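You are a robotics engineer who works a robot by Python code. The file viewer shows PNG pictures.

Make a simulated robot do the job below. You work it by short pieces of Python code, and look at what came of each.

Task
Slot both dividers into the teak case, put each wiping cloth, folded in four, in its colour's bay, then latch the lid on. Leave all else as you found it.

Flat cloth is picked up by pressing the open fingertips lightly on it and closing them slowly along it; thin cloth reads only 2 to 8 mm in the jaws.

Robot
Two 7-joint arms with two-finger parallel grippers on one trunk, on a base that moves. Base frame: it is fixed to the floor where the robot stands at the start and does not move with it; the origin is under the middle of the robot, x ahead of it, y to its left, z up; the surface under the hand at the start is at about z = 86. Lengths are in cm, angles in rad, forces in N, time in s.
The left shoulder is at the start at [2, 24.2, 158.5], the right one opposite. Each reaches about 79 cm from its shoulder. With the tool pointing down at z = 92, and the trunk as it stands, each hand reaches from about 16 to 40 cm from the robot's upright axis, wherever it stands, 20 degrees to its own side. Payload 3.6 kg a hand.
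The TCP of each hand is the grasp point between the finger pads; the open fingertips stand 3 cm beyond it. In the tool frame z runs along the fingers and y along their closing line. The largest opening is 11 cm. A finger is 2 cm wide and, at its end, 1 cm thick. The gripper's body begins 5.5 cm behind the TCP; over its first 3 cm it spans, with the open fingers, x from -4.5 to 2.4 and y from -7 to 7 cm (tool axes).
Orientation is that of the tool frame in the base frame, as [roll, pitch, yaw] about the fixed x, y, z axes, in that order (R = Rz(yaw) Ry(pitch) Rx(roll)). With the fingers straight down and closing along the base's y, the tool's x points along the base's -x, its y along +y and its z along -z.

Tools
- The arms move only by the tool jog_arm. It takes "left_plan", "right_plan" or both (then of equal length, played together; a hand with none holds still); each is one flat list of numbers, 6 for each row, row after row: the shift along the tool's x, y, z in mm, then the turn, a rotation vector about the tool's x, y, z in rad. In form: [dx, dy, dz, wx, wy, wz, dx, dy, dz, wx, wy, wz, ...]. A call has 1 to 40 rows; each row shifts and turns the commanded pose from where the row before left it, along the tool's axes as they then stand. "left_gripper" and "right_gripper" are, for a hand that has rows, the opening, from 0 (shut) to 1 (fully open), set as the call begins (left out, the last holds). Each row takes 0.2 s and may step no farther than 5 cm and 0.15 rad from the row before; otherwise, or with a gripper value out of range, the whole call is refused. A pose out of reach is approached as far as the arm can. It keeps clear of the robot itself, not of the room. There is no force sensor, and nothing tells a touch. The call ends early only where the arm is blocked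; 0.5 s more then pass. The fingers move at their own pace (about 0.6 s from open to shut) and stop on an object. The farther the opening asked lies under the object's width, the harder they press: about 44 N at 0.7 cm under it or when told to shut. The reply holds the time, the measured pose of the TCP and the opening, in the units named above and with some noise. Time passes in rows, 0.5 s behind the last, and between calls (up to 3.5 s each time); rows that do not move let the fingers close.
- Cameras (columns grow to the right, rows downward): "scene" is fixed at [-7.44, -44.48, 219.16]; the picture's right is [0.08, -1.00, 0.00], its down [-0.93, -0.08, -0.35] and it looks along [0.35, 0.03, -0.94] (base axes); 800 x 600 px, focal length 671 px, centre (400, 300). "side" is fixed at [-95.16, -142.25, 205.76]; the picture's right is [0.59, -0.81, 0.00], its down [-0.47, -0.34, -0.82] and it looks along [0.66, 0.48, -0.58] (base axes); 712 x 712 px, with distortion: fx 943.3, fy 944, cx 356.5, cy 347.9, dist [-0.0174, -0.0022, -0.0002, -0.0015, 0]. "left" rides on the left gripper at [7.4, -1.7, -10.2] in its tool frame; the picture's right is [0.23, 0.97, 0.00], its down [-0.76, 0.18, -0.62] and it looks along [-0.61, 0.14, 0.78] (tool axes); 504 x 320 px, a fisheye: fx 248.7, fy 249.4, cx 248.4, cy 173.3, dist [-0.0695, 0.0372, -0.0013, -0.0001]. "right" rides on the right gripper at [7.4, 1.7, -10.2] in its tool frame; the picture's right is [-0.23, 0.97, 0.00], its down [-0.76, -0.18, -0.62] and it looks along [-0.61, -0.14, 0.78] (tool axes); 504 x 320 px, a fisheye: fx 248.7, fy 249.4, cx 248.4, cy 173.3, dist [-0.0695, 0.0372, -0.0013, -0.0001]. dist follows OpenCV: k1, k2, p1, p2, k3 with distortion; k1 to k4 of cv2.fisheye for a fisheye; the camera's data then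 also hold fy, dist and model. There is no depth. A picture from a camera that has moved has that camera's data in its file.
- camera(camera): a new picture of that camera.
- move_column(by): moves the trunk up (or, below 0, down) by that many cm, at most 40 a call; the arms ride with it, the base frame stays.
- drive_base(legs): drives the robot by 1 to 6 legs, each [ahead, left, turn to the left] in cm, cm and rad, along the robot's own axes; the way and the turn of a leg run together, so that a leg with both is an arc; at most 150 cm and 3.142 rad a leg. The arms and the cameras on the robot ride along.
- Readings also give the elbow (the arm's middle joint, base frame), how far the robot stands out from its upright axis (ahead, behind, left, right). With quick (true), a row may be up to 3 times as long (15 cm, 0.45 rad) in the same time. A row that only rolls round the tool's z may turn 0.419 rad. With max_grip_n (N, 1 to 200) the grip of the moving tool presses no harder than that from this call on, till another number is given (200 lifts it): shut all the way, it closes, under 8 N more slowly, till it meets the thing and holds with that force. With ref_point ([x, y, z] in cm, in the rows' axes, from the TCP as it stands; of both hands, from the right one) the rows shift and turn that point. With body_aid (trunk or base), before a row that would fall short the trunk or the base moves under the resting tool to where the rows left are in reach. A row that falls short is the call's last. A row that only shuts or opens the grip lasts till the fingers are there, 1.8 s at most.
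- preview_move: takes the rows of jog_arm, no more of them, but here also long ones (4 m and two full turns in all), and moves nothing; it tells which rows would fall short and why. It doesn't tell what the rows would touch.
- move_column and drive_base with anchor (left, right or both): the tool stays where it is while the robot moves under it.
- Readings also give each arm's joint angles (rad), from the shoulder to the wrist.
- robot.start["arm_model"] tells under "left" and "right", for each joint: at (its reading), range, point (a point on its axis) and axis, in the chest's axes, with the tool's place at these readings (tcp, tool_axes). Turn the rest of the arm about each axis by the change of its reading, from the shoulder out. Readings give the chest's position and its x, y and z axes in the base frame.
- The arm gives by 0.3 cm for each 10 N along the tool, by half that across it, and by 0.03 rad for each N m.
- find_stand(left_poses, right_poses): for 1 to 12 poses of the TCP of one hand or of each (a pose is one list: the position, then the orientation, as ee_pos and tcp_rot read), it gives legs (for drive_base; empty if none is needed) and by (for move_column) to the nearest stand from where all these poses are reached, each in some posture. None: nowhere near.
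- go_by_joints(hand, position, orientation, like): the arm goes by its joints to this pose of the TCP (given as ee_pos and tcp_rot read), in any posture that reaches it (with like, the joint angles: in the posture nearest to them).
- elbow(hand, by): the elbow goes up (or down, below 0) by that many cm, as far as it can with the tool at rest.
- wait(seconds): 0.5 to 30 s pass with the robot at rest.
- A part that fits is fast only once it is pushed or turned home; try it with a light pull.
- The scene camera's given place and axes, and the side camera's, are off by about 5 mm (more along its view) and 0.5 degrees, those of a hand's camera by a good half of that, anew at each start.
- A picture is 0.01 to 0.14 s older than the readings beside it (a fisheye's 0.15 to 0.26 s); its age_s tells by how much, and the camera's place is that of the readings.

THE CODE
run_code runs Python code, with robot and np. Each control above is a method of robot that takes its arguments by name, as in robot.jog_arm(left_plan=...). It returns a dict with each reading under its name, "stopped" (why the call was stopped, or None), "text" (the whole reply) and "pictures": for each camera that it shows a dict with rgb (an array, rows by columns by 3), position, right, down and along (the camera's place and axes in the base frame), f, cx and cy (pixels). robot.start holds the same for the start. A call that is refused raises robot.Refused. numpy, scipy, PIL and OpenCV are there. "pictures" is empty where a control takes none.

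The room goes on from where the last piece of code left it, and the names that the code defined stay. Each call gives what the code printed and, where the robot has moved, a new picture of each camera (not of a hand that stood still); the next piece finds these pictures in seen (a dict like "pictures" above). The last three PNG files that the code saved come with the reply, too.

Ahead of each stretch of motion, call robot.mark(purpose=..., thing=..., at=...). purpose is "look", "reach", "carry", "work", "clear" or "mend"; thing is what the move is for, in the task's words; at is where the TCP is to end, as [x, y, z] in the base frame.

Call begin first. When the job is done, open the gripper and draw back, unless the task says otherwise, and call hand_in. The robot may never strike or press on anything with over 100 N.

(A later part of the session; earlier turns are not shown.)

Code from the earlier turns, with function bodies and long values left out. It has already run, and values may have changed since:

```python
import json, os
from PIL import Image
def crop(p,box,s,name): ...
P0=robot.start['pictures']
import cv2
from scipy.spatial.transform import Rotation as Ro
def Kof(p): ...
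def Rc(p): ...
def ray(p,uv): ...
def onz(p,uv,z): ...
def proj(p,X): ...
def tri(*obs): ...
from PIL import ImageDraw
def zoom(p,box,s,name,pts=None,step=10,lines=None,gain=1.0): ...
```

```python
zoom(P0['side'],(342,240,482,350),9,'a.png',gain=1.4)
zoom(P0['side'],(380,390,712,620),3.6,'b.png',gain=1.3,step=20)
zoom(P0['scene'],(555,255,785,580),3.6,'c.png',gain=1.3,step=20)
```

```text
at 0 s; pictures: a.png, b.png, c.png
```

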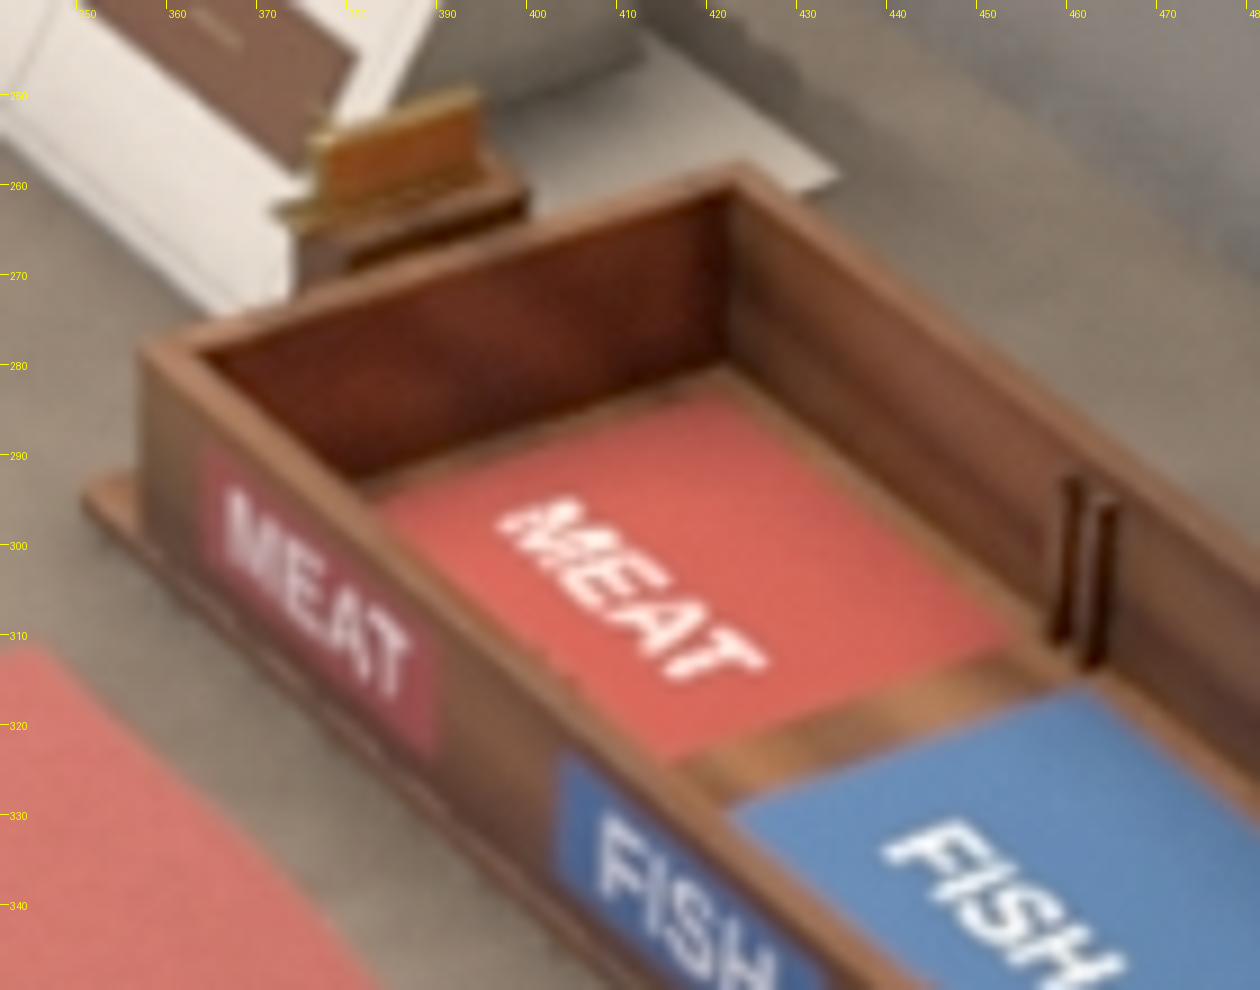

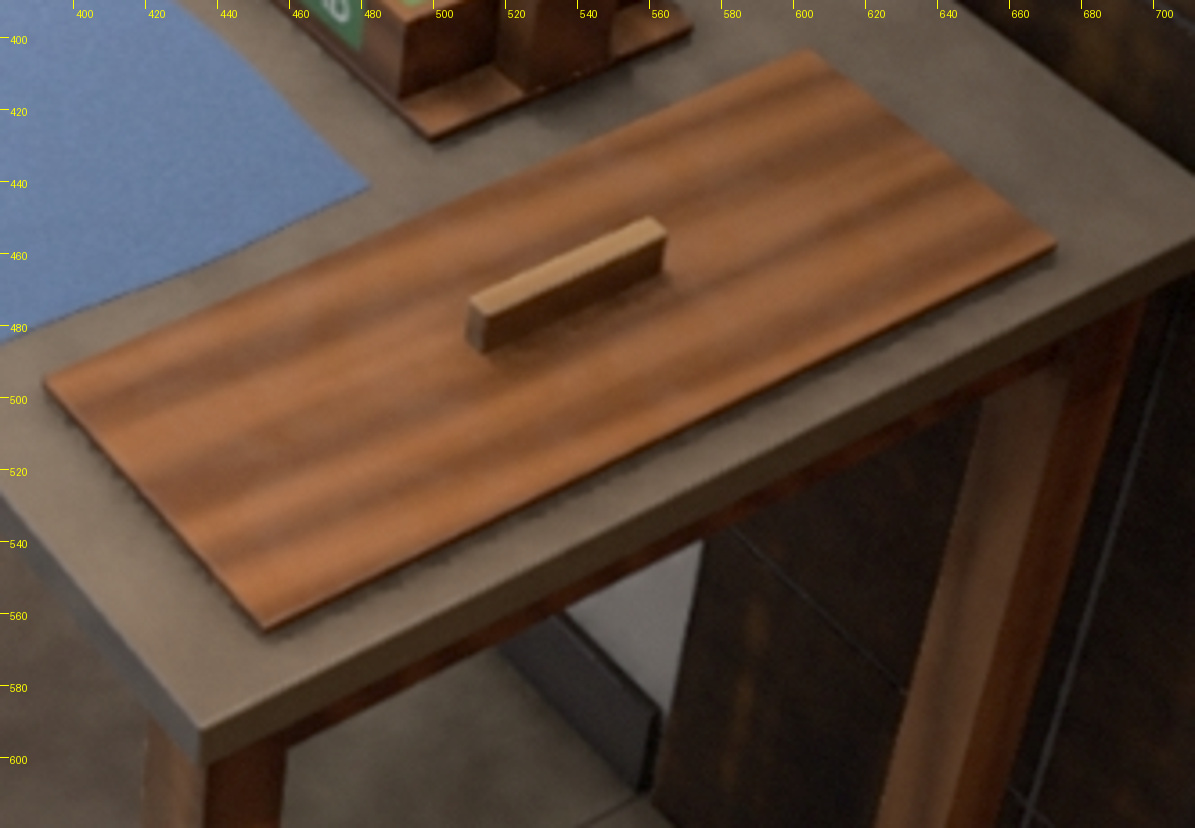

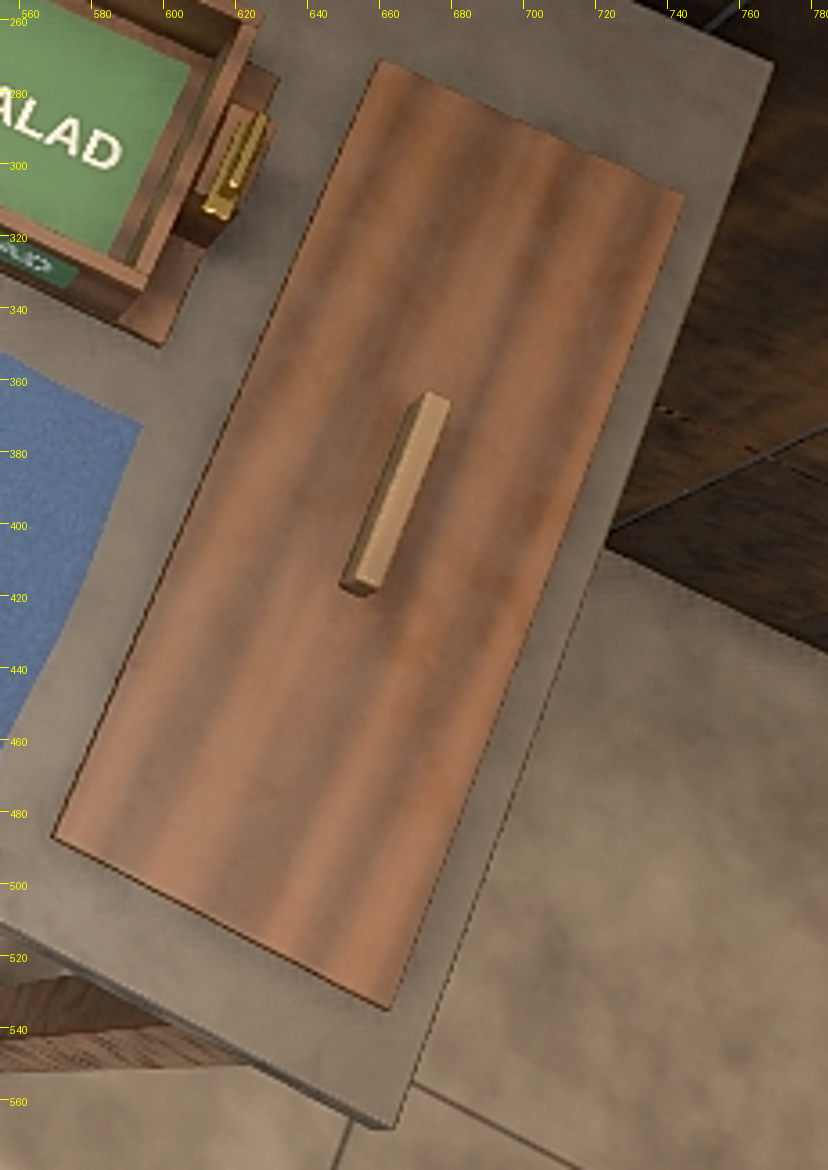

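```python
def zc(box,s,x,y): return (box[0]+x/s-.5, box[1]+y/s-.5)
S,D,RH,LH=P0['scene'],P0['side'],P0['right'],P0['left']
bA=((352,155),9); bB=((515,220),9); bC=((440,315),9); bD=((342,240),9); bE=((380,390),3.6); bF=((555,255),3.6)
bG=((120,180),10); bH=((180,205),13); bI=((400,80),10)
F={
'case_NL':(zc(*bA,163,658),zc(*bD,138,350)),
'case_FL':(zc(*bA,530,52),zc(*bD,738,158)),
'case_FR':(zc(*bB,1022,352),zc(*bC,1142,462)),
'case_NR':(zc(*bB,718,1043),zc(*bC,474,735)),
'base_NL':(zc(*bA,64,722),zc(*bD,82,492)),
'base_NR':(zc(*bB,765,1178),zc(*bC,538,1015)),
'base_FR':(zc(*bB,1062,510),zc(*bC,1192,735)),
'floor_FL':(zc(*bA,535,222),zc(*bD,727,362)),
'red_FR':(zc(*bA,1058,495),zc(*bD,1020,638)),
'blue_FL':(zc(*bA,1155,540),zc(*bD,1083,685)),
'blue_FR':(zc(*bB,202,190),zc(*bC,538,287)),
'green_FL':(zc(*bB,302,235),zc(*bC,610,335)),
'lid1':(zc(*bF,380,59),zc(*bE,808,48)),
'lid2':(zc(*bF,685,196),zc(*bE,1057,243)),
'lid3':(zc(*bF,389,1008),zc(*bE,264,627)),
'lid4':(zc(*bF,53,834),zc(*bE,43,380)),
'h1':(zc(*bF,427,392),zc(*bE,650,216)),
'h2':(zc(*bF,451,402),zc(*bE,667,233)),
'h3':(zc(*bF,380,589),zc(*bE,485,314)),
'h4':(zc(*bF,356,579),zc(*bE,468,298)),
'tabNR':(zc(*bF,395,1129),zc(*bE,202,730)),
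'd1a':(zc(*bG,155,405),zc(*bH,190,247)),
'd1b':(zc(*bG,806,743),zc(*bH,530,612)),
'd2a':(zc(*bG,348,154),zc(*bH,520,163)),
'd2b':(zc(*bG,995,482),zc(*bH,868,518)),
'latchL_n':(zc(*bA,218,350),zc(*bD,313,140)),
'latchL_f':(zc(*bA,320,188),zc(*bD,478,93)),
'latchR_n':(zc(*bB,943,778),zc(*bC,780,560)),
'latchR_f':(zc(*bB,1017,595),zc(*bC,953,483)),
}
X={}
for k,(a,b) in F.items():
    X[k],e=tri((S,a),(D,b)); print(k,X[k],e)
print('blue',[tri((S,a),(D,b)) for a,b in [((485,320),(412,376)),((594,372),(482,441)),((546,484),(373,487)),((432,426),(308,413))]])
print('red',[tri((S,a),(D,b)) for a,b in [((368,261),(346,311)),((468,315),(400,368)),((409,415),(293,401)),((307,356),(247,340))]])
print('green',[tri((S,a),(D,b)) for a,b in [((250,209),(283,257)),((192,300),(194,285))]])
for k,uv in dict(d1a=zc(*bI,900,668),d1b=zc(*bI,488,447),d2a=zc(*bI,733,934),d2b=zc(*bI,300,790)).items():
    print(k,tri((S,F[k][0]),(D,F[k][1]),(RH,uv)))
```

```text
case_NL [ 55.48 -33.16  93.48] [array([ 0.8 , -0.77]), array([-1.04,  0.36])]
case_FL [ 72.37 -40.46  93.65] [array([ 0.96, -1.  ]), array([-1.23,  0.55])]
case_FR [ 53.01 -86.88  93.1 ] [array([ 1.29, -1.2 ]), array([-1.65,  0.85])]
case_NR [ 35.76 -79.56  93.06] [array([ 1.02, -0.94]), array([-1.38,  0.59])]
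base_NL [ 56.55 -30.47  87.65] [array([ 1.07, -1.02]), array([-1.39,  0.46])]
base_NR [ 34.66 -82.22  87.28] [array([ 1.27, -1.17]), array([-1.75,  0.73])]
base_FR [ 51.67 -89.56  87.44] [array([ 1.23, -1.13]), array([-1.63,  0.81])]
floor_FL [ 71.24 -40.89  88.  ] [array([ 1.55, -1.58]), array([-1.98,  0.84])]
red_FR [ 64.61 -54.14  87.83] [array([ 1.12, -1.13]), array([-1.48,  0.66])]
blue_FL [ 63.56 -56.58  87.87] [array([ 1.24, -1.24]), array([-1.62,  0.73])]
blue_FR [ 58.35 -69.18  87.54] [array([ 1.11, -1.09]), array([-1.48,  0.69])]
green_FL [ 57.33 -71.61  87.68] [array([ 1.36, -1.32]), array([-1.78,  0.84])]
lid1 [ 53.53 -95.62  87.27] [array([ 1.61, -1.45]), array([-2.08,  1.08])]
lid2 [  46.25 -112.83   87.12] [array([ 1.44, -1.2 ]), array([-1.88,  0.99])]
lid3 [ -0.22 -92.94  87.29] [array([ 0.76, -0.7 ]), array([-1.2 ,  0.39])]
lid4 [  7.1  -75.75  87.29] [array([ 0.81, -0.77]), array([-1.23,  0.36])]
h1 [ 32.22 -95.89  90.31] [array([ 1.56, -1.36]), array([-2.09,  0.96])]
h2 [ 31.74 -97.16  90.21] [array([ 1.3 , -1.13]), array([-1.76,  0.8 ])]
h3 [ 20.93 -92.57  90.37] [array([ 1.02, -0.9 ]), array([-1.45,  0.59])]
h4 [ 21.39 -91.34  90.41] [array([ 1.16, -1.03]), array([-1.64,  0.66])]
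tabNR [ -6.04 -93.33  86.1 ] [array([ 0.67, -0.64]), array([-1.11,  0.33])]
d1a [53.26 16.04 93.41] [array([ 0.86, -0.64]), array([-0.94,  0.13])]
d1b [46.74  1.09 93.22] [array([ 0.7 , -0.57]), array([-0.83,  0.14])]
d2a [59.52 13.21 93.44] [array([ 1.06, -0.84]), array([-1.18,  0.2 ])]
d2b [52.93 -1.78 93.34] [array([ 0.71, -0.6 ]), array([-0.85,  0.18])]
latchL_n [ 61.8  -34.04  96.93] [array([ 1.14, -1.14]), array([-1.43,  0.55])]
latchL_f [ 66.36 -36.03  96.86] [array([ 1.31, -1.33]), array([-1.63,  0.67])]
latchR_n [ 41.15 -83.69  96.25] [array([ 1.15, -1.05]), array([-1.49,  0.71])]
latchR_f [ 45.59 -85.48  96.36] [array([ 1.42, -1.3 ]), array([-1.8,  0.9])]
blue [(array([ 39.66, -58.75,  86.34]), [array([ 1.22, -1.16]), array([-1.67,  0.6 ])]), (array([ 30.15, -81.14,  86.46]), [array([ 0.84, -0.77]), array([-1.21,  0.48])]), (array([  7.27, -71.52,  86.73]), [array([ 1.13, -1.09]), array([-1.68,  0.48])]), (array([ 16.56, -49.13,  87.06]), [array([ 1.47, -1.39]), array([-2.04,  0.49])])]
red [(array([ 50.93, -33.13,  86.87]), [array([ 1.46, -1.38]), array([-1.88,  0.59])]), (array([ 40.47, -55.16,  86.38]), [array([ 1.26, -1.2 ]), array([-1.71,  0.6 ])]), (array([ 18.21, -44.28,  86.85]), [array([ 0.52, -0.49]), array([-0.77,  0.17])]), (array([ 28.59, -22.73,  87.2 ]), [array([ 1.  , -0.89]), array([-1.29,  0.24])])]
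green [(array([61.15, -5.91, 87.29]), [array([ 1.53, -1.35]), array([-1.83,  0.46])]), (array([38.73,  3.  , 87.09]), [array([ 0.89, -0.7 ]), array([-1.04,  0.13])])]
d1a (array([54.39, 16.51, 92.58]), [array([ 1.32, -3.72]), array([1.16, 0.85]), array([ 2.37, -4.13])])
d1b (array([47.7 ,  1.31, 92.52]), [array([ 1.43, -3.44]), array([1.42, 0.82]), array([ 3.02, -5.07])])
d2a (array([60.43, 13.36, 92.88]), [array([ 2.17, -3.32]), array([1.01, 0.65]), array([ 2.88, -3.82])])
d2b (array([53.55, -1.96, 93.11]), [array([ 2.37, -2.68]), array([1.46, 0.23]), array([ 3.82, -4.88])])
at 0 s; pictures: none, as the robot has not moved
```

```python
def snap(cam,n=4):
    acc=None;ps=[]
    for i in range(n):
        r=robot.camera(camera=cam); p=r['pictures'][cam]; ps.append(p)
    q=dict(ps[-1]); q['rgb']=np.mean([p['rgb'] for p in ps],0).round().astype(np.uint8)
    for k in('position','right','down','along'): q[k]=np.mean([p[k] for p in ps],0)
    q['r']={k:v for k,v in r.items() if k not in('pictures','text')}
    return q
r=robot.camera(camera='scene'); print(r['text'])
A0={c:snap(c,4) for c in('scene','side','right','left')}
print(A0['left']['r'])
AM=robot.start['arm_model']
def fk(h,q):
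    m=AM[h]; T=np.eye(4); pts=[]; axs=[]
    for i in range(7):
        p=np.array(m['point'][i]); a=np.array(m['axis'][i]); a=a/np.linalg.norm(a)
        pts.append(T[:3,:3]@p+T[:3,3]); axs.append(T[:3,:3]@a)
        R=Ro.from_rotvec(a*(q[i]-m['at'][i])).as_matrix(); M=np.eye(4); M[:3,:3]=R; M[:3,3]=p-R@p; T=T@M
    return T[:3,:3]@np.array(m['tcp'])+T[:3,3], T[:3,:3]@np.array(m['tool_axes']).T, np.array(pts), np.array(axs)
for h in('left','right'):
    p,R,pts,ax=fk(h,robot.start[h+'_joint angles']); print(p,R,np.linalg.norm(pts[3]-pts[1]),np.linalg.norm(pts[5]-pts[3]))
L=[]
for z,rr in[(0,30),(15,30),(40,18),(60,14),(86,12),(100,12),(115,15),(130,20),(158,20)]:
    t=np.linspace(0,2*np.pi,40); L.append(proj(D,np.c_[rr*np.cos(t),rr*np.sin(t),z+0*t]))
zoom(A0['side'],(0,0,400,712),1.6,'a.png',lines=L,step=50)
```

```text
taken
{'stopped': None, 'taken': ''}
[ 33.29  41.19 -35.76] [[-1. -0.  0.]
 [-0.  1. -0.]
 [-0. -0. -1.]] 31.332452930338263 28.94648538579557
[ 37.16 -29.52 -48.64] [[-1.  0.  0.]
 [ 0.  1.  0.]
 [-0.  0. -1.]] 31.330205791691817 28.953745823509884
at 0 s; pictures: a.png
```

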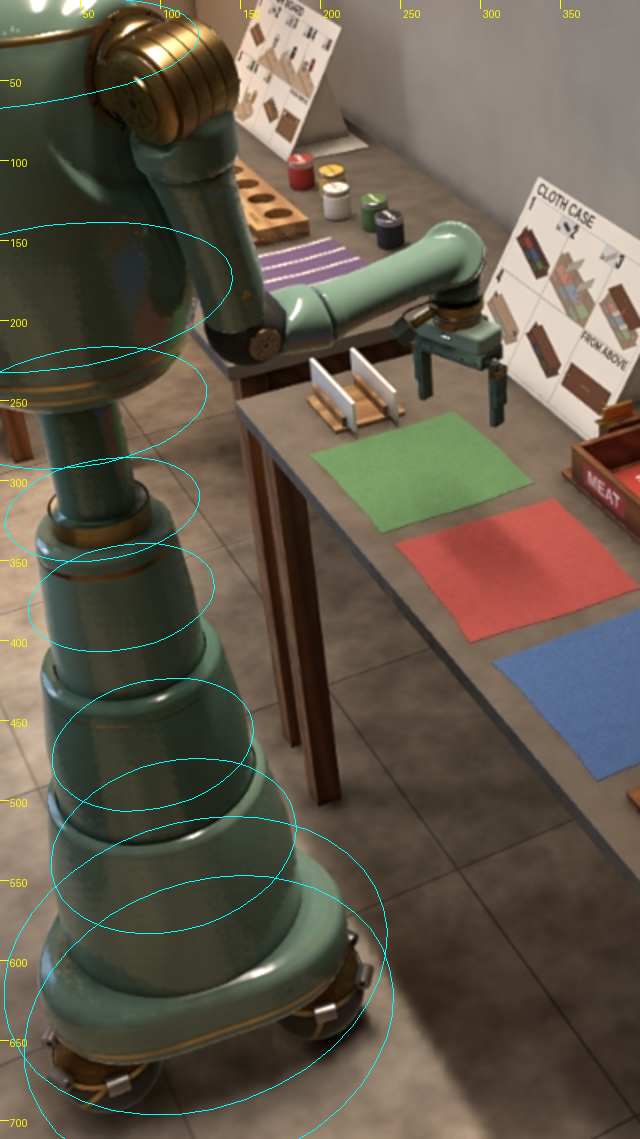

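```python
zoom(A0['right'],(0,0,300,260),4.2,'a.png',step=20,gain=1.2)
zoom(A0['right'],(240,0,504,240),4.5,'b.png',step=20,gain=1.2)
zoom(A0['left'],(0,10,200,230),5,'c.png',step=20,gain=1.2)
```

```text
at 0 s; pictures: a.png, b.png, c.png
```

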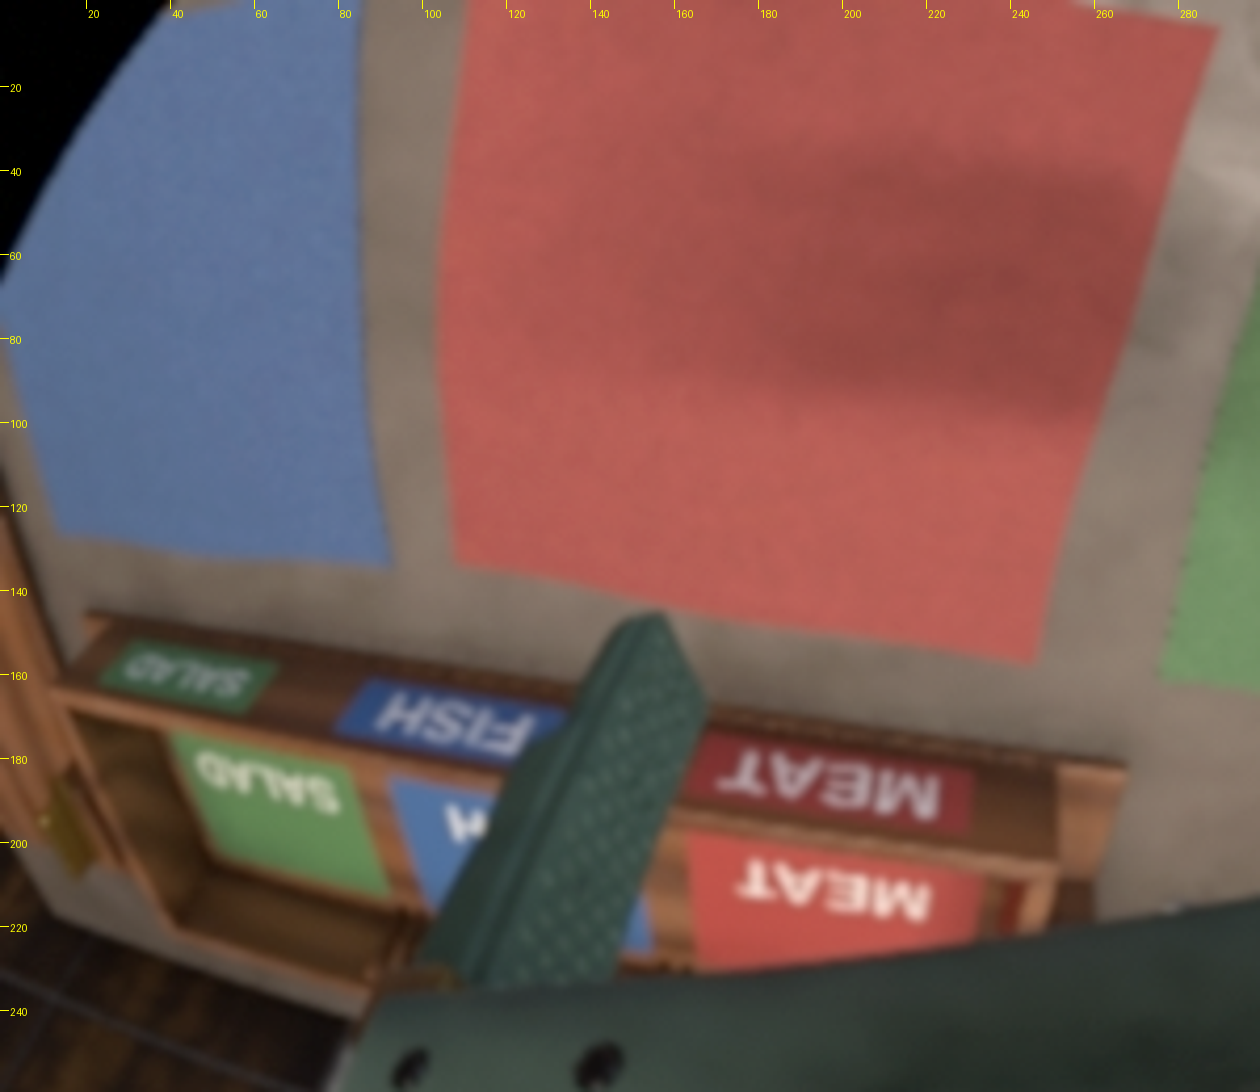

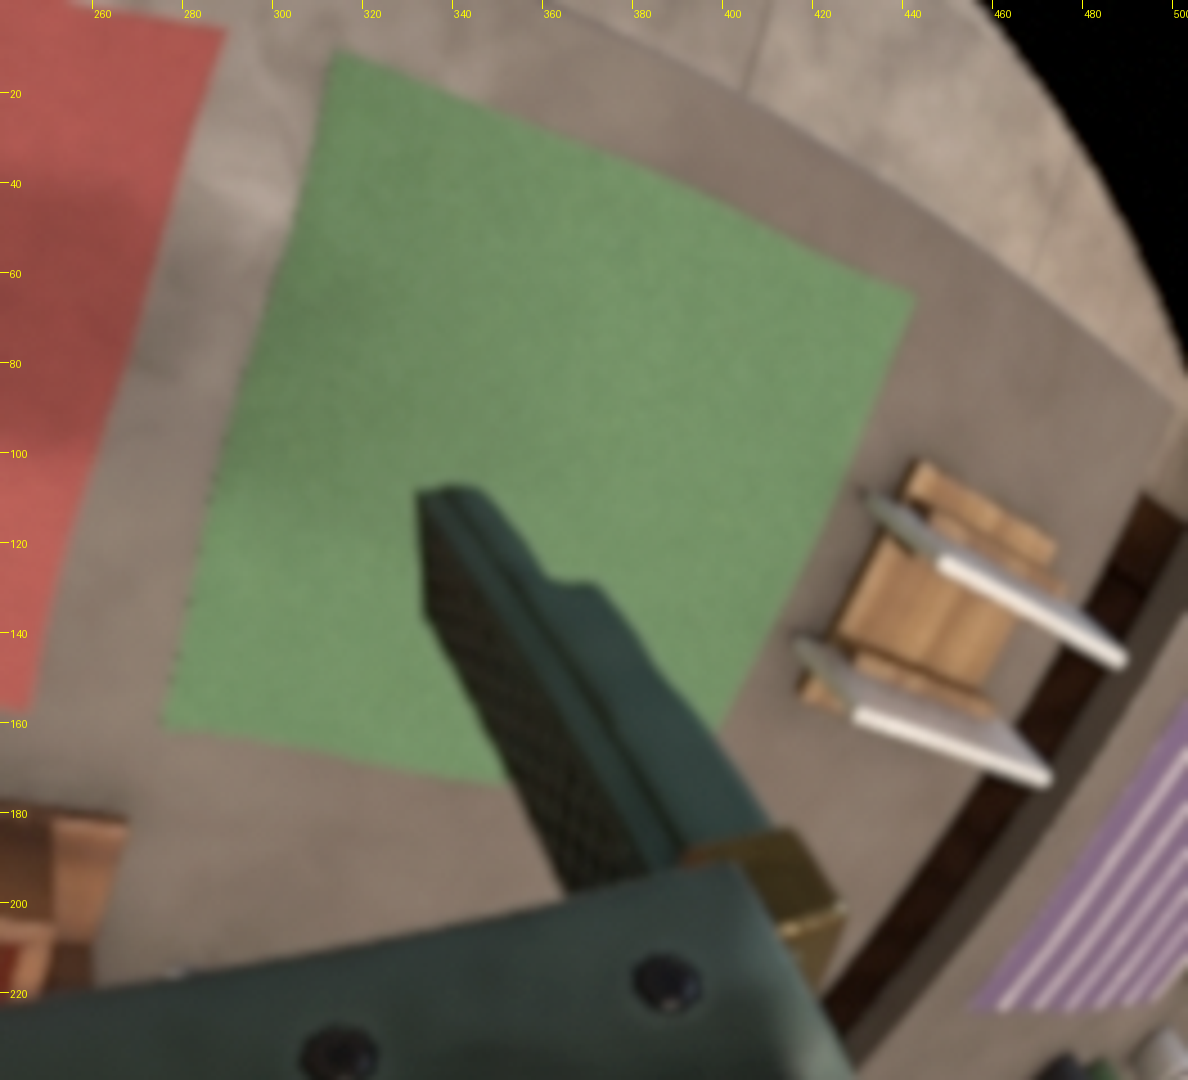

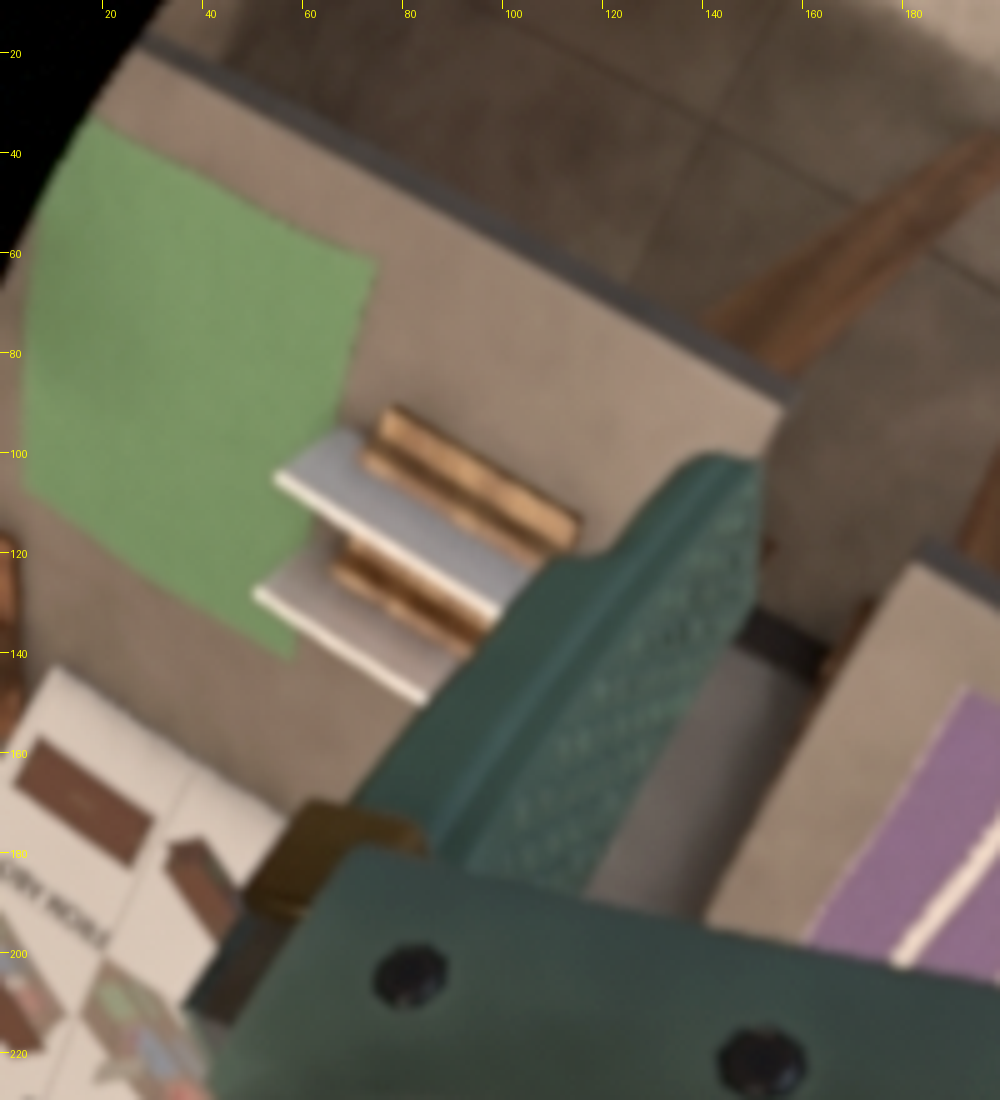

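```python
def tiles(p,pts,name,r=8,s=14,cols=5,marks=None,gain=1.2):
    ims=[]
    for i,(u,v) in enumerate(pts):
        u0,v0=int(round(u)),int(round(v))
        im=zoom(p,(u0-r,v0-r,u0+r+1,v0+r+1),s,None,pts=[(u,v)] if marks is None else marks,step=0,gain=gain)
        ImageDraw.Draw(im).text((2,2),f"{i}: {u:.1f},{v:.1f}",fill='yellow'); ims.append(im)
    w=ims[0].width+4; out=Image.new('RGB',(w*min(cols,len(ims)),w*((len(ims)+cols-1)//cols)))
    for i,im in enumerate(ims): out.paste(im,(w*(i%cols),w*(i//cols)))
    out.save(name)
sp=[(485,320),(594,372),(546,484),(432,426),(368,261),(468,315),(409,415),(307,356),(250,209),(192,300),(101,269)]
dp=[(412,376),(482,441),(373,487),(308,413),(346,311),(400,368),(293,401),(247,340),(283,257),(194,285),(148,251),(333,301),(238,332)]
tiles(A0['scene'],sp,'a.png'); tiles(A0['side'],dp,'b.png')
zoom(A0['side'],(240,190,340,280),10,'c.png',gain=1.4)
```

```text
at 0 s; pictures: a.png, b.png, c.png
```

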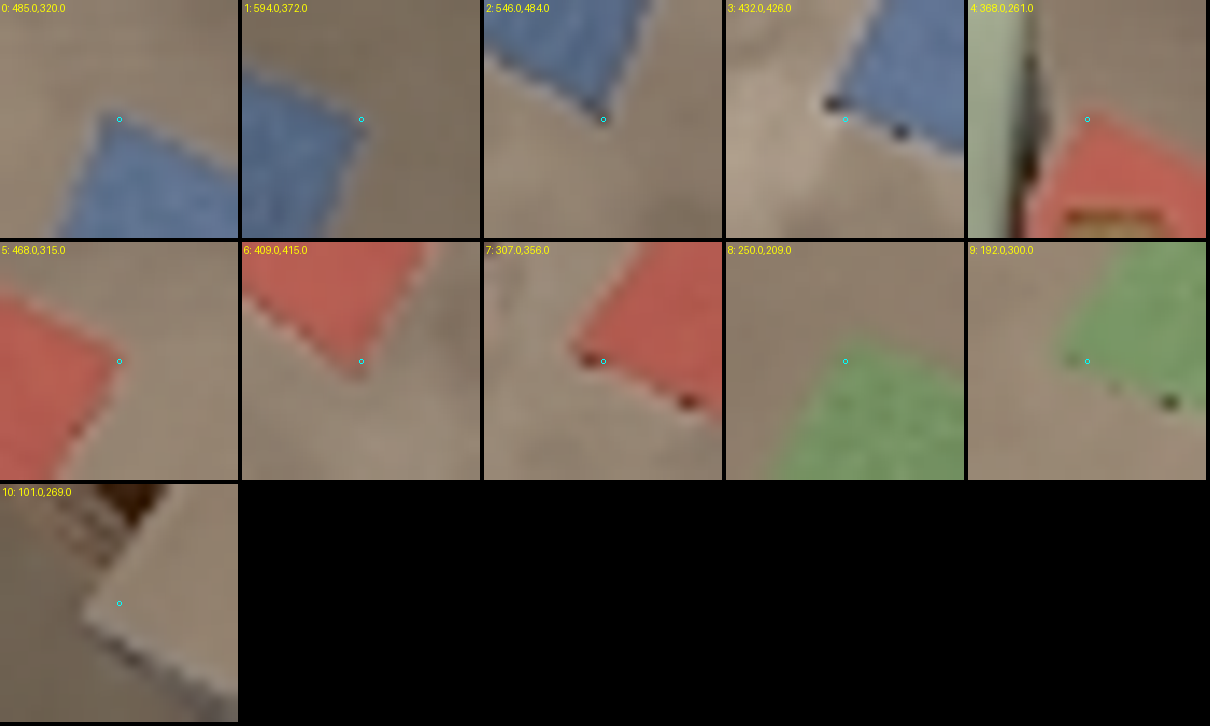

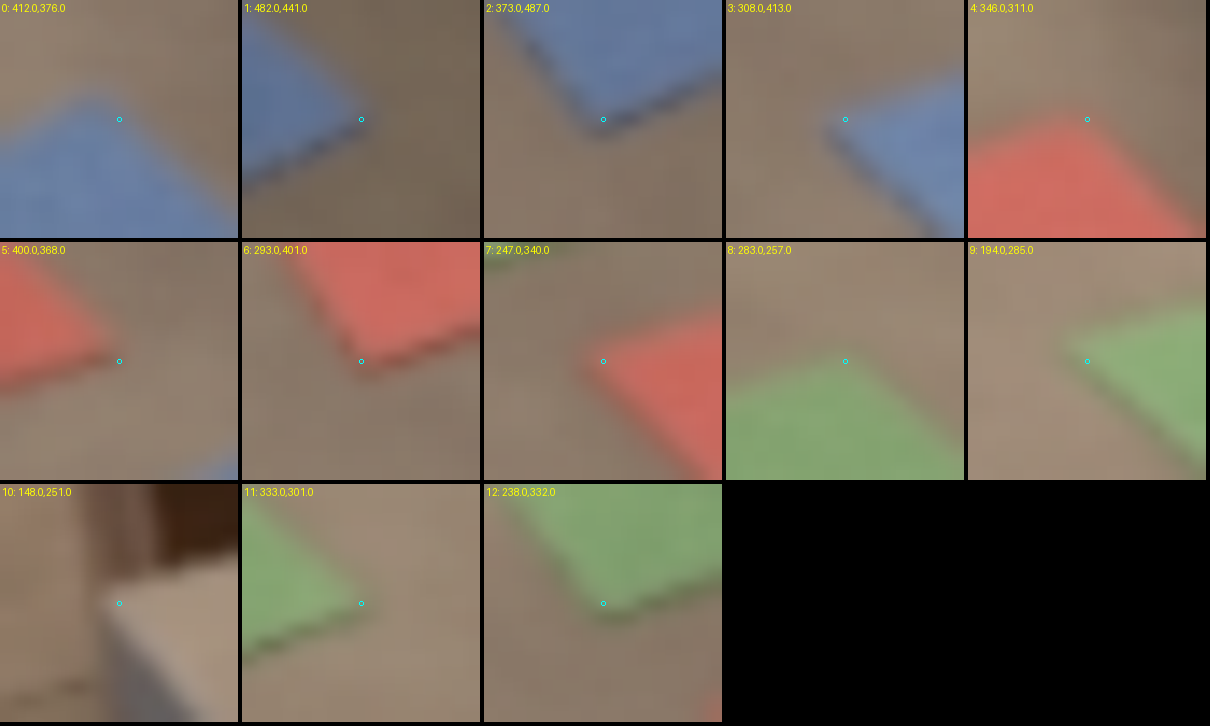

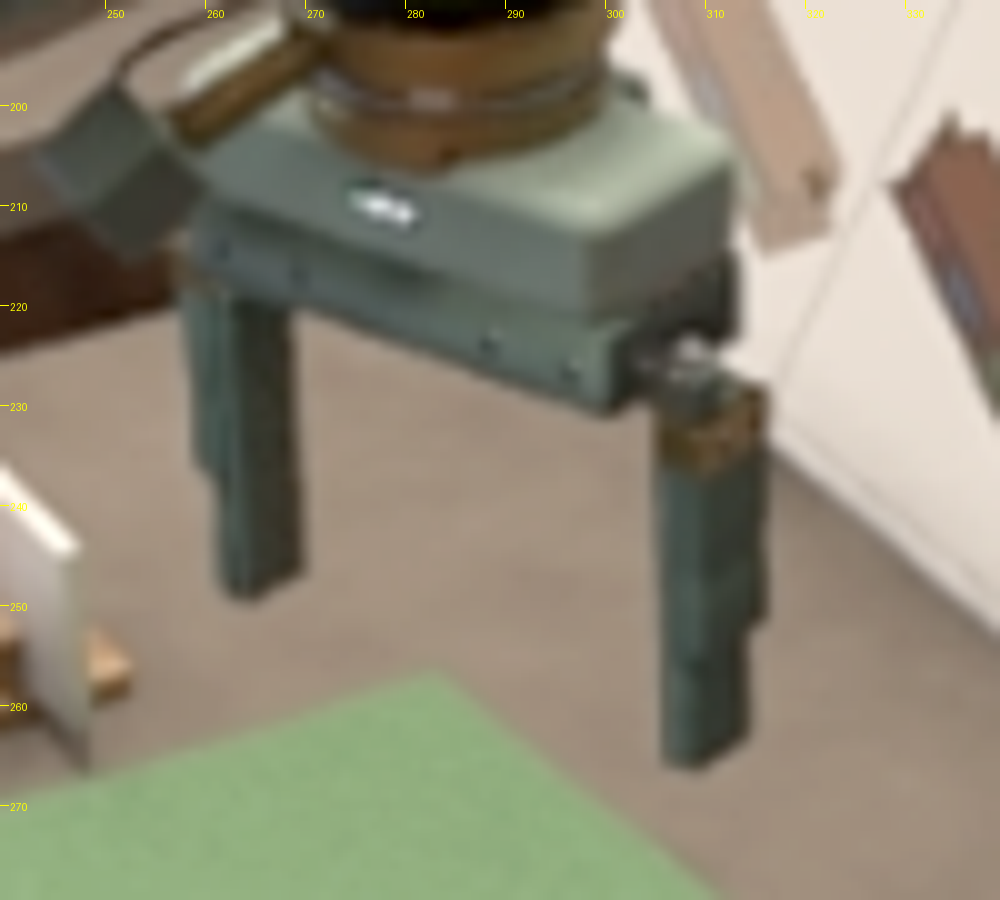

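```python
from scipy.optimize import least_squares
V={'S0':(A0['scene'],'scene'),'D0':(A0['side'],'side'),'R0':(A0['right'],'right'),'L0':(A0['left'],'left')}
O={}
def ob(pt,view,uv,s=0.6): O.setdefault(pt,{})[view]=(np.array(uv,float),s)
for k,(a,b) in F.items(): ob(k,'S0',a,.5); ob(k,'D0',b,.5)
names=['bFL','bFR','bNR','bNL','rFL','rFR','rNR','rNL','gFL','gNL','tabNL']
sp2=[(484,319.2),(594.5,372.7),(546,484.2),(430.7,425),(368.1,260.1),(468.5,314.6),(408.7,416.3),(304.6,355.1),(250.3,206.8),(189.9,299.8),(98.3,269.8)]
dp2=[(410.1,373.8),(482.7,441),(372.6,488),(306.3,413.6),(345.3,310.2),(400.2,367.3),(293.2,402),(245.1,340),(283,256.2),(192.1,283.8),(146.6,250.8)]
for n,a,b in zip(names,sp2,dp2): ob(n,'S0',a,.5); ob(n,'D0',b,.5)
ob('gFR','D0',(333.8,301.2)); ob('gNR','D0',(238.2,333.2))
a_=((0,0),4.2); b_=((240,0),4.5); c_=((0,10),5)
for n,uv in dict(bFR=zc(*a_,56,534),bFL=zc(*a_,394,569),rFR=zc(*a_,457,565),rFL=zc(*a_,1037,664),rNL=zc(*a_,1220,29),gNR=zc(*b_,335,45),gNL=zc(*b_,918,296),gFR=zc(*b_,162,726),
   base_NL=zc(*a_,1127,770),case_NL=zc(*a_,1057,862),green_FL=zc(*a_,392,897),blue_FL=zc(*a_,655,952),
   d1a=zc(*bI,900,668),d1b=zc(*bI,488,447),d2a=zc(*bI,733,934),d2b=zc(*bI,300,790)).items(): ob(n,'R0',uv,.7)
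for n,uv in dict(gNL=zc(*c_,378,261),gFL=zc(*c_,293,661),gFR=zc(*c_,20,488),tabNL=zc(*c_,786,408),d1b=zc(*c_,276,475),d2b=zc(*c_,254,591)).items(): ob(n,'L0',uv,.8)
GZ={}
for n in ['bFL','bFR','bNR','bNL','rFL','rFR','rNR','rNL','gFL','gNL','gFR','gNR']: GZ[n]='cloth'
for n in ['case_NL','case_FL','case_FR','case_NR']: GZ[n]='rim'
for n in ['base_NL','base_NR','base_FR']: GZ[n]='base'
for n in ['red_FR','blue_FL','blue_FR','green_FL']: GZ[n]='floor'
for n in ['lid1','lid2','lid3','lid4']: GZ[n]='lid'
for n in ['h1','h2','h3','h4']: GZ[n]='handle'
for n in ['d1a','d1b','d2a','d2b']: GZ[n]='div'
for n in ['tabNL','tabNR']: GZ[n]='table'
CAL={c:np.zeros(6) for c in('scene','side','right','left')}
def corr(p,c):
    q=dict(p); R=Rc(p); u,_,vt=np.linalg.svd(R); R=u@vt
    q['position']=np.array(p['position'],float)+c[:3]@R
    R2=Ro.from_rotvec(c[3:]).as_matrix().T@R
    q['right'],q['down'],q['along']=R2; return q
def cal(p,cam): return corr(p,CAL[cam])
def toolcam(h):
    p=A0[h]; s=robot.start; R=Ro.from_euler('xyz',s[h+'_tcp_rot']).as_matrix(); q=dict(p)
    q['position']=R.T@(p['position']-np.array(s[h+'_ee_pos']))
    for k in('right','down','along'): q[k]=R.T@p[k]
    return q
TC={h:toolcam(h) for h in('left','right')}
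for h in TC: print(h,TC[h]['position'],proj(TC[h],[[1,-5.5,3],[-1,-5.5,3],[1,5.5,3],[-1,5.5,3]]))
def BA(verbose=True,zprior=86.0):
    cams=list(CAL); hv=[v for v in V if V[v][1] in('left','right')]
    pts=[k for k in O if len(O[k])>=2]; gz=sorted(set(GZ[k] for k in pts if k in GZ))
    X0={k:tri(*[(cal(*V[v]),uv) for v,(uv,s) in O[k].items()])[0] for k in pts}
    x0=np.r_[np.concatenate([CAL[c] for c in cams]),np.zeros(6*len(hv)),np.concatenate([X0[k] for k in pts]),[np.mean([X0[k][2] for k in pts if GZ.get(k)==g]) for g in gz]]
    byv={v:[(i,)+O[k][v] for i,k in enumerate(pts) if v in O[k]] for v in V}
    def un(x):
        C={c:x[6*i:6*i+6] for i,c in enumerate(cams)}; n=24
        E={v:x[n+6*i:n+6*i+6] for i,v in enumerate(hv)}; n+=6*len(hv)
        return C,E,x[n:n+3*len(pts)].reshape(-1,3),dict(zip(gz,x[n+3*len(pts):]))
    def res(x,show=False):
        C,E,P,Z=un(x); r=[]
        for c in cams: r+=list(C[c]/(np.array([.4,.4,.8,.006,.006,.006]) if c in('scene','side') else np.array([.2,.2,.3,.004,.004,.004])))
        for v in hv: r+=list(E[v]/np.array([.05,.05,.05,.0015,.0015,.0015]))
        for v in V:
            if not byv[v]: continue
            q=corr(V[v][0],C[V[v][1]]+E.get(v,0)); idx=[b[0] for b in byv[v]]
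            e=proj(q,P[idx])-np.array([b[1] for b in byv[v]]); r+=list((e/np.array([b[2] for b in byv[v]])[:,None]).ravel())
            if show: print(v,'rms',np.sqrt((e**2).mean()).round(2),[(pts[i],ee.round(1)) for i,ee in zip(idx,e) if np.abs(ee).max()>1.0])
        for i,k in enumerate(pts):
            if k in GZ: r.append((P[i,2]-Z[GZ[k]])/.04)
        r.append((Z['table']-zprior)/.4); r.append((Z['cloth']-Z['table']-.2)/.15)
        for f in EXTRA: r+=list(f(C,dict(zip(pts,P)),Z))
        return np.array(r)
    s=least_squares(res,x0,loss='soft_l1',f_scale=2,x_scale='jac'); res(s.x,verbose); C,E,P,Z=un(s.x)
    for c in cams: CAL[c]=C[c].copy()
    if verbose:
        for c in cams: print(c,C[c][:3],np.degrees(C[c][3:]))
        print({k:round(v,2) for k,v in Z.items()})
    return dict(zip(pts,P)),Z,E
EXTRA=[]
X,Z,E=BA()
e=X['tabNL']-X['tabNR']; print('table dir',np.degrees(np.arctan2(-e[0],e[1])))
e=X['case_NL']-X['case_NR']+X['case_FL']-X['case_FR']; print('case dir',np.degrees(np.arctan2(-e[0],e[1])))
TH=np.arctan2(-e[0],e[1]); RT=Ro.from_euler('z',TH).as_matrix()
W=lambda *a:RT@np.array(a[0] if len(a)==1 else a,float)
U=lambda p:np.array(p,float)@RT
for k in X: print(k,U(X[k]))
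```

```text
left [  7.33  -1.68 -10.29] [[161.8  103.63]
 [160.07 131.91]
 [333.46 139.4 ]
 [322.09 163.48]]
right [  7.34   1.62 -10.26] [[162.99 139.56]
 [174.33 163.7 ]
 [335.08 104.04]
 [336.68 132.32]]
S0 rms 0.17 []
D0 rms 0.19 []
R0 rms 0.32 []
L0 rms 0.29 []
scene [ 0.31 -0.22 -0.56] [0.35 0.16 0.25]
side [ 0.09 -0.26  0.06] [-0.1   0.18  0.15]
right [ 0.05 -0.21 -0.13] [-0.    0.08 -0.05]
left [-0.04  0.03  0.16] [-0.07  0.12  0.01]
{'base': np.float64(87.1), 'cloth': np.float64(86.33), 'div': np.float64(92.39), 'floor': np.float64(87.31), 'handle': np.float64(90.22), 'lid': np.float64(87.11), 'rim': np.float64(92.92), 'table': np.float64(86.03)}
table dir -23.37123336404354
case dir -23.447138978708374
case_NL [65.49 -8.2  92.92]
case_FL [84.22 -8.07 92.92]
case_FR [ 84.29 -59.    92.92]
case_NR [ 65.42 -59.08  92.91]
base_NL [65.43 -5.24 87.09]
base_NR [ 65.47 -61.96  87.09]
base_FR [ 84.2  -61.96  87.1 ]
floor_FL [83.24 -8.99 87.36]
red_FR [ 82.28 -23.99  87.31]
blue_FL [ 82.29 -26.63  87.31]
blue_FR [ 82.26 -40.5   87.3 ]
green_FL [ 82.34 -43.13  87.31]
lid1 [ 88.22 -66.86  87.11]
lid2 [ 88.19 -85.65  87.11]
lid3 [ 37.46 -85.64  87.12]
lid4 [ 37.44 -66.89  87.11]
h1 [ 68.58 -75.56  90.22]
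h2 [ 68.58 -76.94  90.21]
h3 [ 56.85 -76.96  90.22]
h4 [ 56.8  -75.63  90.22]
tabNR [ 32.22 -88.31  86.03]
d1a [44.09 37.03 92.39]
d1b [43.94 20.33 92.39]
d2a [51.06 36.95 92.39]
d2b [50.9  20.22 92.39]
latchL_n [71.76 -6.4  96.33]
latchL_f [76.78 -6.43 96.26]
latchR_n [ 72.03 -60.76  96.1 ]
latchR_f [ 76.85 -60.65  96.2 ]
bFL [ 60.76 -37.93  86.35]
bFR [ 60.84 -62.91  86.34]
bNR [ 35.89 -62.94  86.33]
bNL [ 35.69 -38.12  86.33]
rFL [61.34 -9.78 86.34]
rFR [ 60.25 -34.65  86.32]
rNR [ 35.19 -33.47  86.33]
rNL [36.41 -8.57 86.33]
gFL [60.48 19.94 86.34]
gNL [35.51 19.37 86.34]
tabNL [32.05 40.98 86.03]
gFR [61.08 -4.91 86.34]
gNR [36.06 -5.4  86.33]
at 0 s; pictures: none, as the robot has not moved
```

```python
ps=[robot.camera(camera='right')['pictures']['right'] for i in range(12)]
print(np.array([p['position'] for p in ps]).std(0)*10, np.array([p['position'] for p in ps]).mean(0), np.array([p['along'] for p in ps]).std(0)*1000,np.array([p['right'] for p in ps]).std(0)*1000)
print(ps[0]['rgb'].astype(float).std(), (ps[0]['rgb'].astype(float)-ps[1]['rgb']).std())
def Rt(yaw=0,pitch=0,roll=0):
    # table frame. yaw 0: camera toward robot. pitch>0: fingertips lean to -tool x (away from the camera). roll about tool x
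    return Ro.from_euler('z',np.radians(yaw)).as_matrix()@np.diag([-1.,1,-1])@Ro.from_euler('y',-np.radians(pitch)).as_matrix()@Ro.from_euler('x',np.radians(roll)).as_matrix()
def ik(h,p,R,q0,w=0.02):
    rg=np.array(AM[h]['range']); q0=np.clip(q0,rg[:,0]+.02,rg[:,1]-.02)
    def f(q):
        a,B,_,_=fk(h,q); return np.r_[a-p,20*Ro.from_matrix(B@R.T).as_rotvec(),w*(q-q0)]
    s=least_squares(f,q0,bounds=(rg[:,0]+.01,rg[:,1]-.01)); return s.x,np.linalg.norm(s.fun[:6])
Q0={h:np.array(robot.start[h+'_joint angles']) for h in('left','right')}
def test(h,stand,zs,p,R,q0=None):
    c=np.array([stand[0],stand[1],zs]); q,e=ik(h,np.array(p)-c,R,Q0[h] if q0 is None else q0); pts=fk(h,q)[2]
    print(h,p,'err %.2f'%e,q,'elbow',pts[3]+c); return q
print(Rt(0,20))
for zs in(135,130):
    print(zs)
    test('right',(12,12),zs,(44,27.2,93),Rt(90)); test('left',(12,12),zs,(51,30.1,93),Rt(-90))
    for su in(18,20):
        test('left',(su,-30),zs,(73.4,-25.3,93),Rt(0)); test('right',(su,-30),zs,(73.4,-41.8,93),Rt(0))
```

```text
[0. 0. 0.] [ 29.78 -27.94 119.99] [0. 0. 0.] [0. 0. 0.]
38.37615427962263 2.623618523563854
[[-0.94  0.    0.34]
 [ 0.    1.    0.  ]
 [-0.34  0.   -0.94]]
135
right (44, 27.2, 93) err 0.00 [ 0.55 -0.39 -1.03  1.07  2.73  2.05  1.96] elbow [ 29.7    2.02 111.96]
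left (51, 30.1, 93) err 0.00 [ 0.59  0.56 -0.97  1.7   1.43 -1.97 -0.06] elbow [ 30.68  50.69 112.88]
left (73.4, -25.3, 93) err 0.81 [ 1.14 -0.23 -1.31  0.19  1.54 -1.42  0.85] elbow [ 47.21 -15.77 123.17]
right (73.4, -41.8, 93) err 0.00 [ 0.92 -0.28  0.25  0.52  2.25  1.71  2.74] elbow [ 45.66 -46.32 118.92]
left (73.4, -25.3, 93) err 0.00 [ 1.01 -0.14 -0.96  0.49  1.22 -1.62  1.03] elbow [ 48.7  -12.62 120.16]
right (73.4, -41.8, 93) err 0.00 [ 0.77 -0.31  0.19  0.78  2.19  1.87  2.63] elbow [ 44.89 -45.29 115.62]
130
right (44, 27.2, 93) err 0.00 [ 0.58 -0.39 -1.01  1.21  2.61  2.3   1.84] elbow [ 30.48   1.99 107.5 ]
left (51, 30.1, 93) err 0.00 [ 0.64  0.59 -0.93  1.81  1.6  -2.15  0.09] elbow [ 31.68  51.47 109.22]
left (73.4, -25.3, 93) err 0.00 [ 1.1  -0.15 -0.93  0.48  1.28 -1.74  1.06] elbow [ 47.94 -12.8  117.75]
right (73.4, -41.8, 93) err 0.00 [ 0.87 -0.3   0.17  0.78  2.16  2.01  2.57] elbow [ 44.7  -45.51 112.87]
left (73.4, -25.3, 93) err 0.00 [ 1.   -0.05 -0.93  0.76  1.32 -1.88  1.23] elbow [ 49.08  -9.87 114.87]
right (73.4, -41.8, 93) err 0.00 [ 0.76 -0.31  0.12  0.96  2.09  2.13  2.49] elbow [ 44.67 -45.   110.49]
at 0 s; pictures: none, as the robot has not moved
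```

```python
from scipy.spatial.transform import Slerp
print('legs',U(onz(cal(D,'side'),(203,499),0)),U(onz(cal(D,'side'),(183,462),0)))
cur={k:v for k,v in robot.start.items() if k not in('pictures','text','arm_model')}
def upd(r):
    global cur
    cur.update({k:v for k,v in r.items() if k not in('pictures','text')})
    if r.get('stopped'): print('STOPPED:',r['stopped'])
    return r
def pose(h): return U(cur[h+'_ee_pos']), RT.T@Ro.from_euler('xyz',cur[h+'_tcp_rot']).as_matrix()
def ang(R):
    M=R@np.diag([-1.,1,-1]); y,p,r=Ro.from_matrix(M).as_euler('ZYX',degrees=True); return np.array([y,-p,-r])
def stand():
    c=U(cur['chest position']); a=np.array(cur['chest axes'][0]); return c, np.arctan2(a[1],a[0])-TH
def show():
    for h in('left','right'):
        p,R=pose(h); print(h,p,ang(R),'w',cur[h+'_width'],'q',np.array(cur[h+'_joint angles']),'elb',U(cur[h+'_elbow']))
    c,a=stand(); print('chest',c,'head %.2f'%np.degrees(a),'t',cur['clock'])
CMD={}
def sync(hs=('left','right')):
    for h in hs: CMD[h]=pose(h)
def leg(u,v,head=0):
    c,a=stand(); d=Ro.from_euler('z',-a).as_matrix()[:2,:2]@(np.array([u,v])-c[:2]); t=np.radians(head)-a
    if abs(t)>1e-4:
        Vm=np.array([[np.sin(t),-(1-np.cos(t))],[1-np.cos(t),np.sin(t)]])/t; d=np.linalg.solve(Vm,d)
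    return [float(d[0]),float(d[1]),float(t)]
def mark(purpose,thing,p): robot.mark(purpose=purpose,thing=thing,at=[float(x) for x in W(p).round(1)])
print(ang(Rt(30,20,0)),ang(Rt(30,0,10)))
mark('reach','dividers',(44,27.2,93))
l=leg(12,12); print(l)
r=upd(robot.drive_base(legs=[l])); print(r['text']); show()
```

```text
legs [36.59 35.75  0.  ] [37.79 54.61 -0.  ]
[30. 20. -0.] [30. -0. 10.]
[14.354414551242645, 9.400866129601928, -0.40922977535116173]
clock: 2.9
left_ee_pos: [62.46, 31.08, 122.53]
left_tcp_rot: [3.141, 0.0, 2.736]
left_width: 11.01
left_joint angles: [0.241, 1.215, -0.555, 1.911, 1.662, -1.707, 1.037]
left_elbow: [43.44, 51.89, 147.0]
right_ee_pos: [38.19, -35.5, 109.71]
right_tcp_rot: [-3.14, 0.001, 2.734]
right_width: 11.01
right_joint angles: [0.126, -0.031, 0.204, 1.587, 2.365, 2.105, 2.215]
right_elbow: [14.31, -19.09, 127.51]
trunk travel left (down, up): [-69.8, 6.6]
robot x, y, heading: [15.68, 6.46, -0.407]
stands out: [43.0, 29.0, 60.2, 36.6]
chest position: [15.65, 6.27, 158.41]
chest axes: [[0.9188, -0.3948, -0.0008], [0.3948, 0.9188, 0.0004], [0.0005, -0.0007, 1.0]]
left [ 44.94  53.37 122.53] [ 0.21 -0.   -0.03] w 11.01 q [ 0.24  1.22 -0.56  1.91  1.66 -1.71  1.04] elb [ 19.21  64.89 147.  ]
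right [ 49.16 -17.37 109.71] [0.09 0.06 0.09] w 11.01 q [ 0.13 -0.03  0.2   1.59  2.37  2.1   2.21] elb [ 20.72 -11.82 127.51]
chest [ 11.86  11.98 158.41] head 0.19 t 2.9
at 3 s; pictures: scene, right, left, side
```

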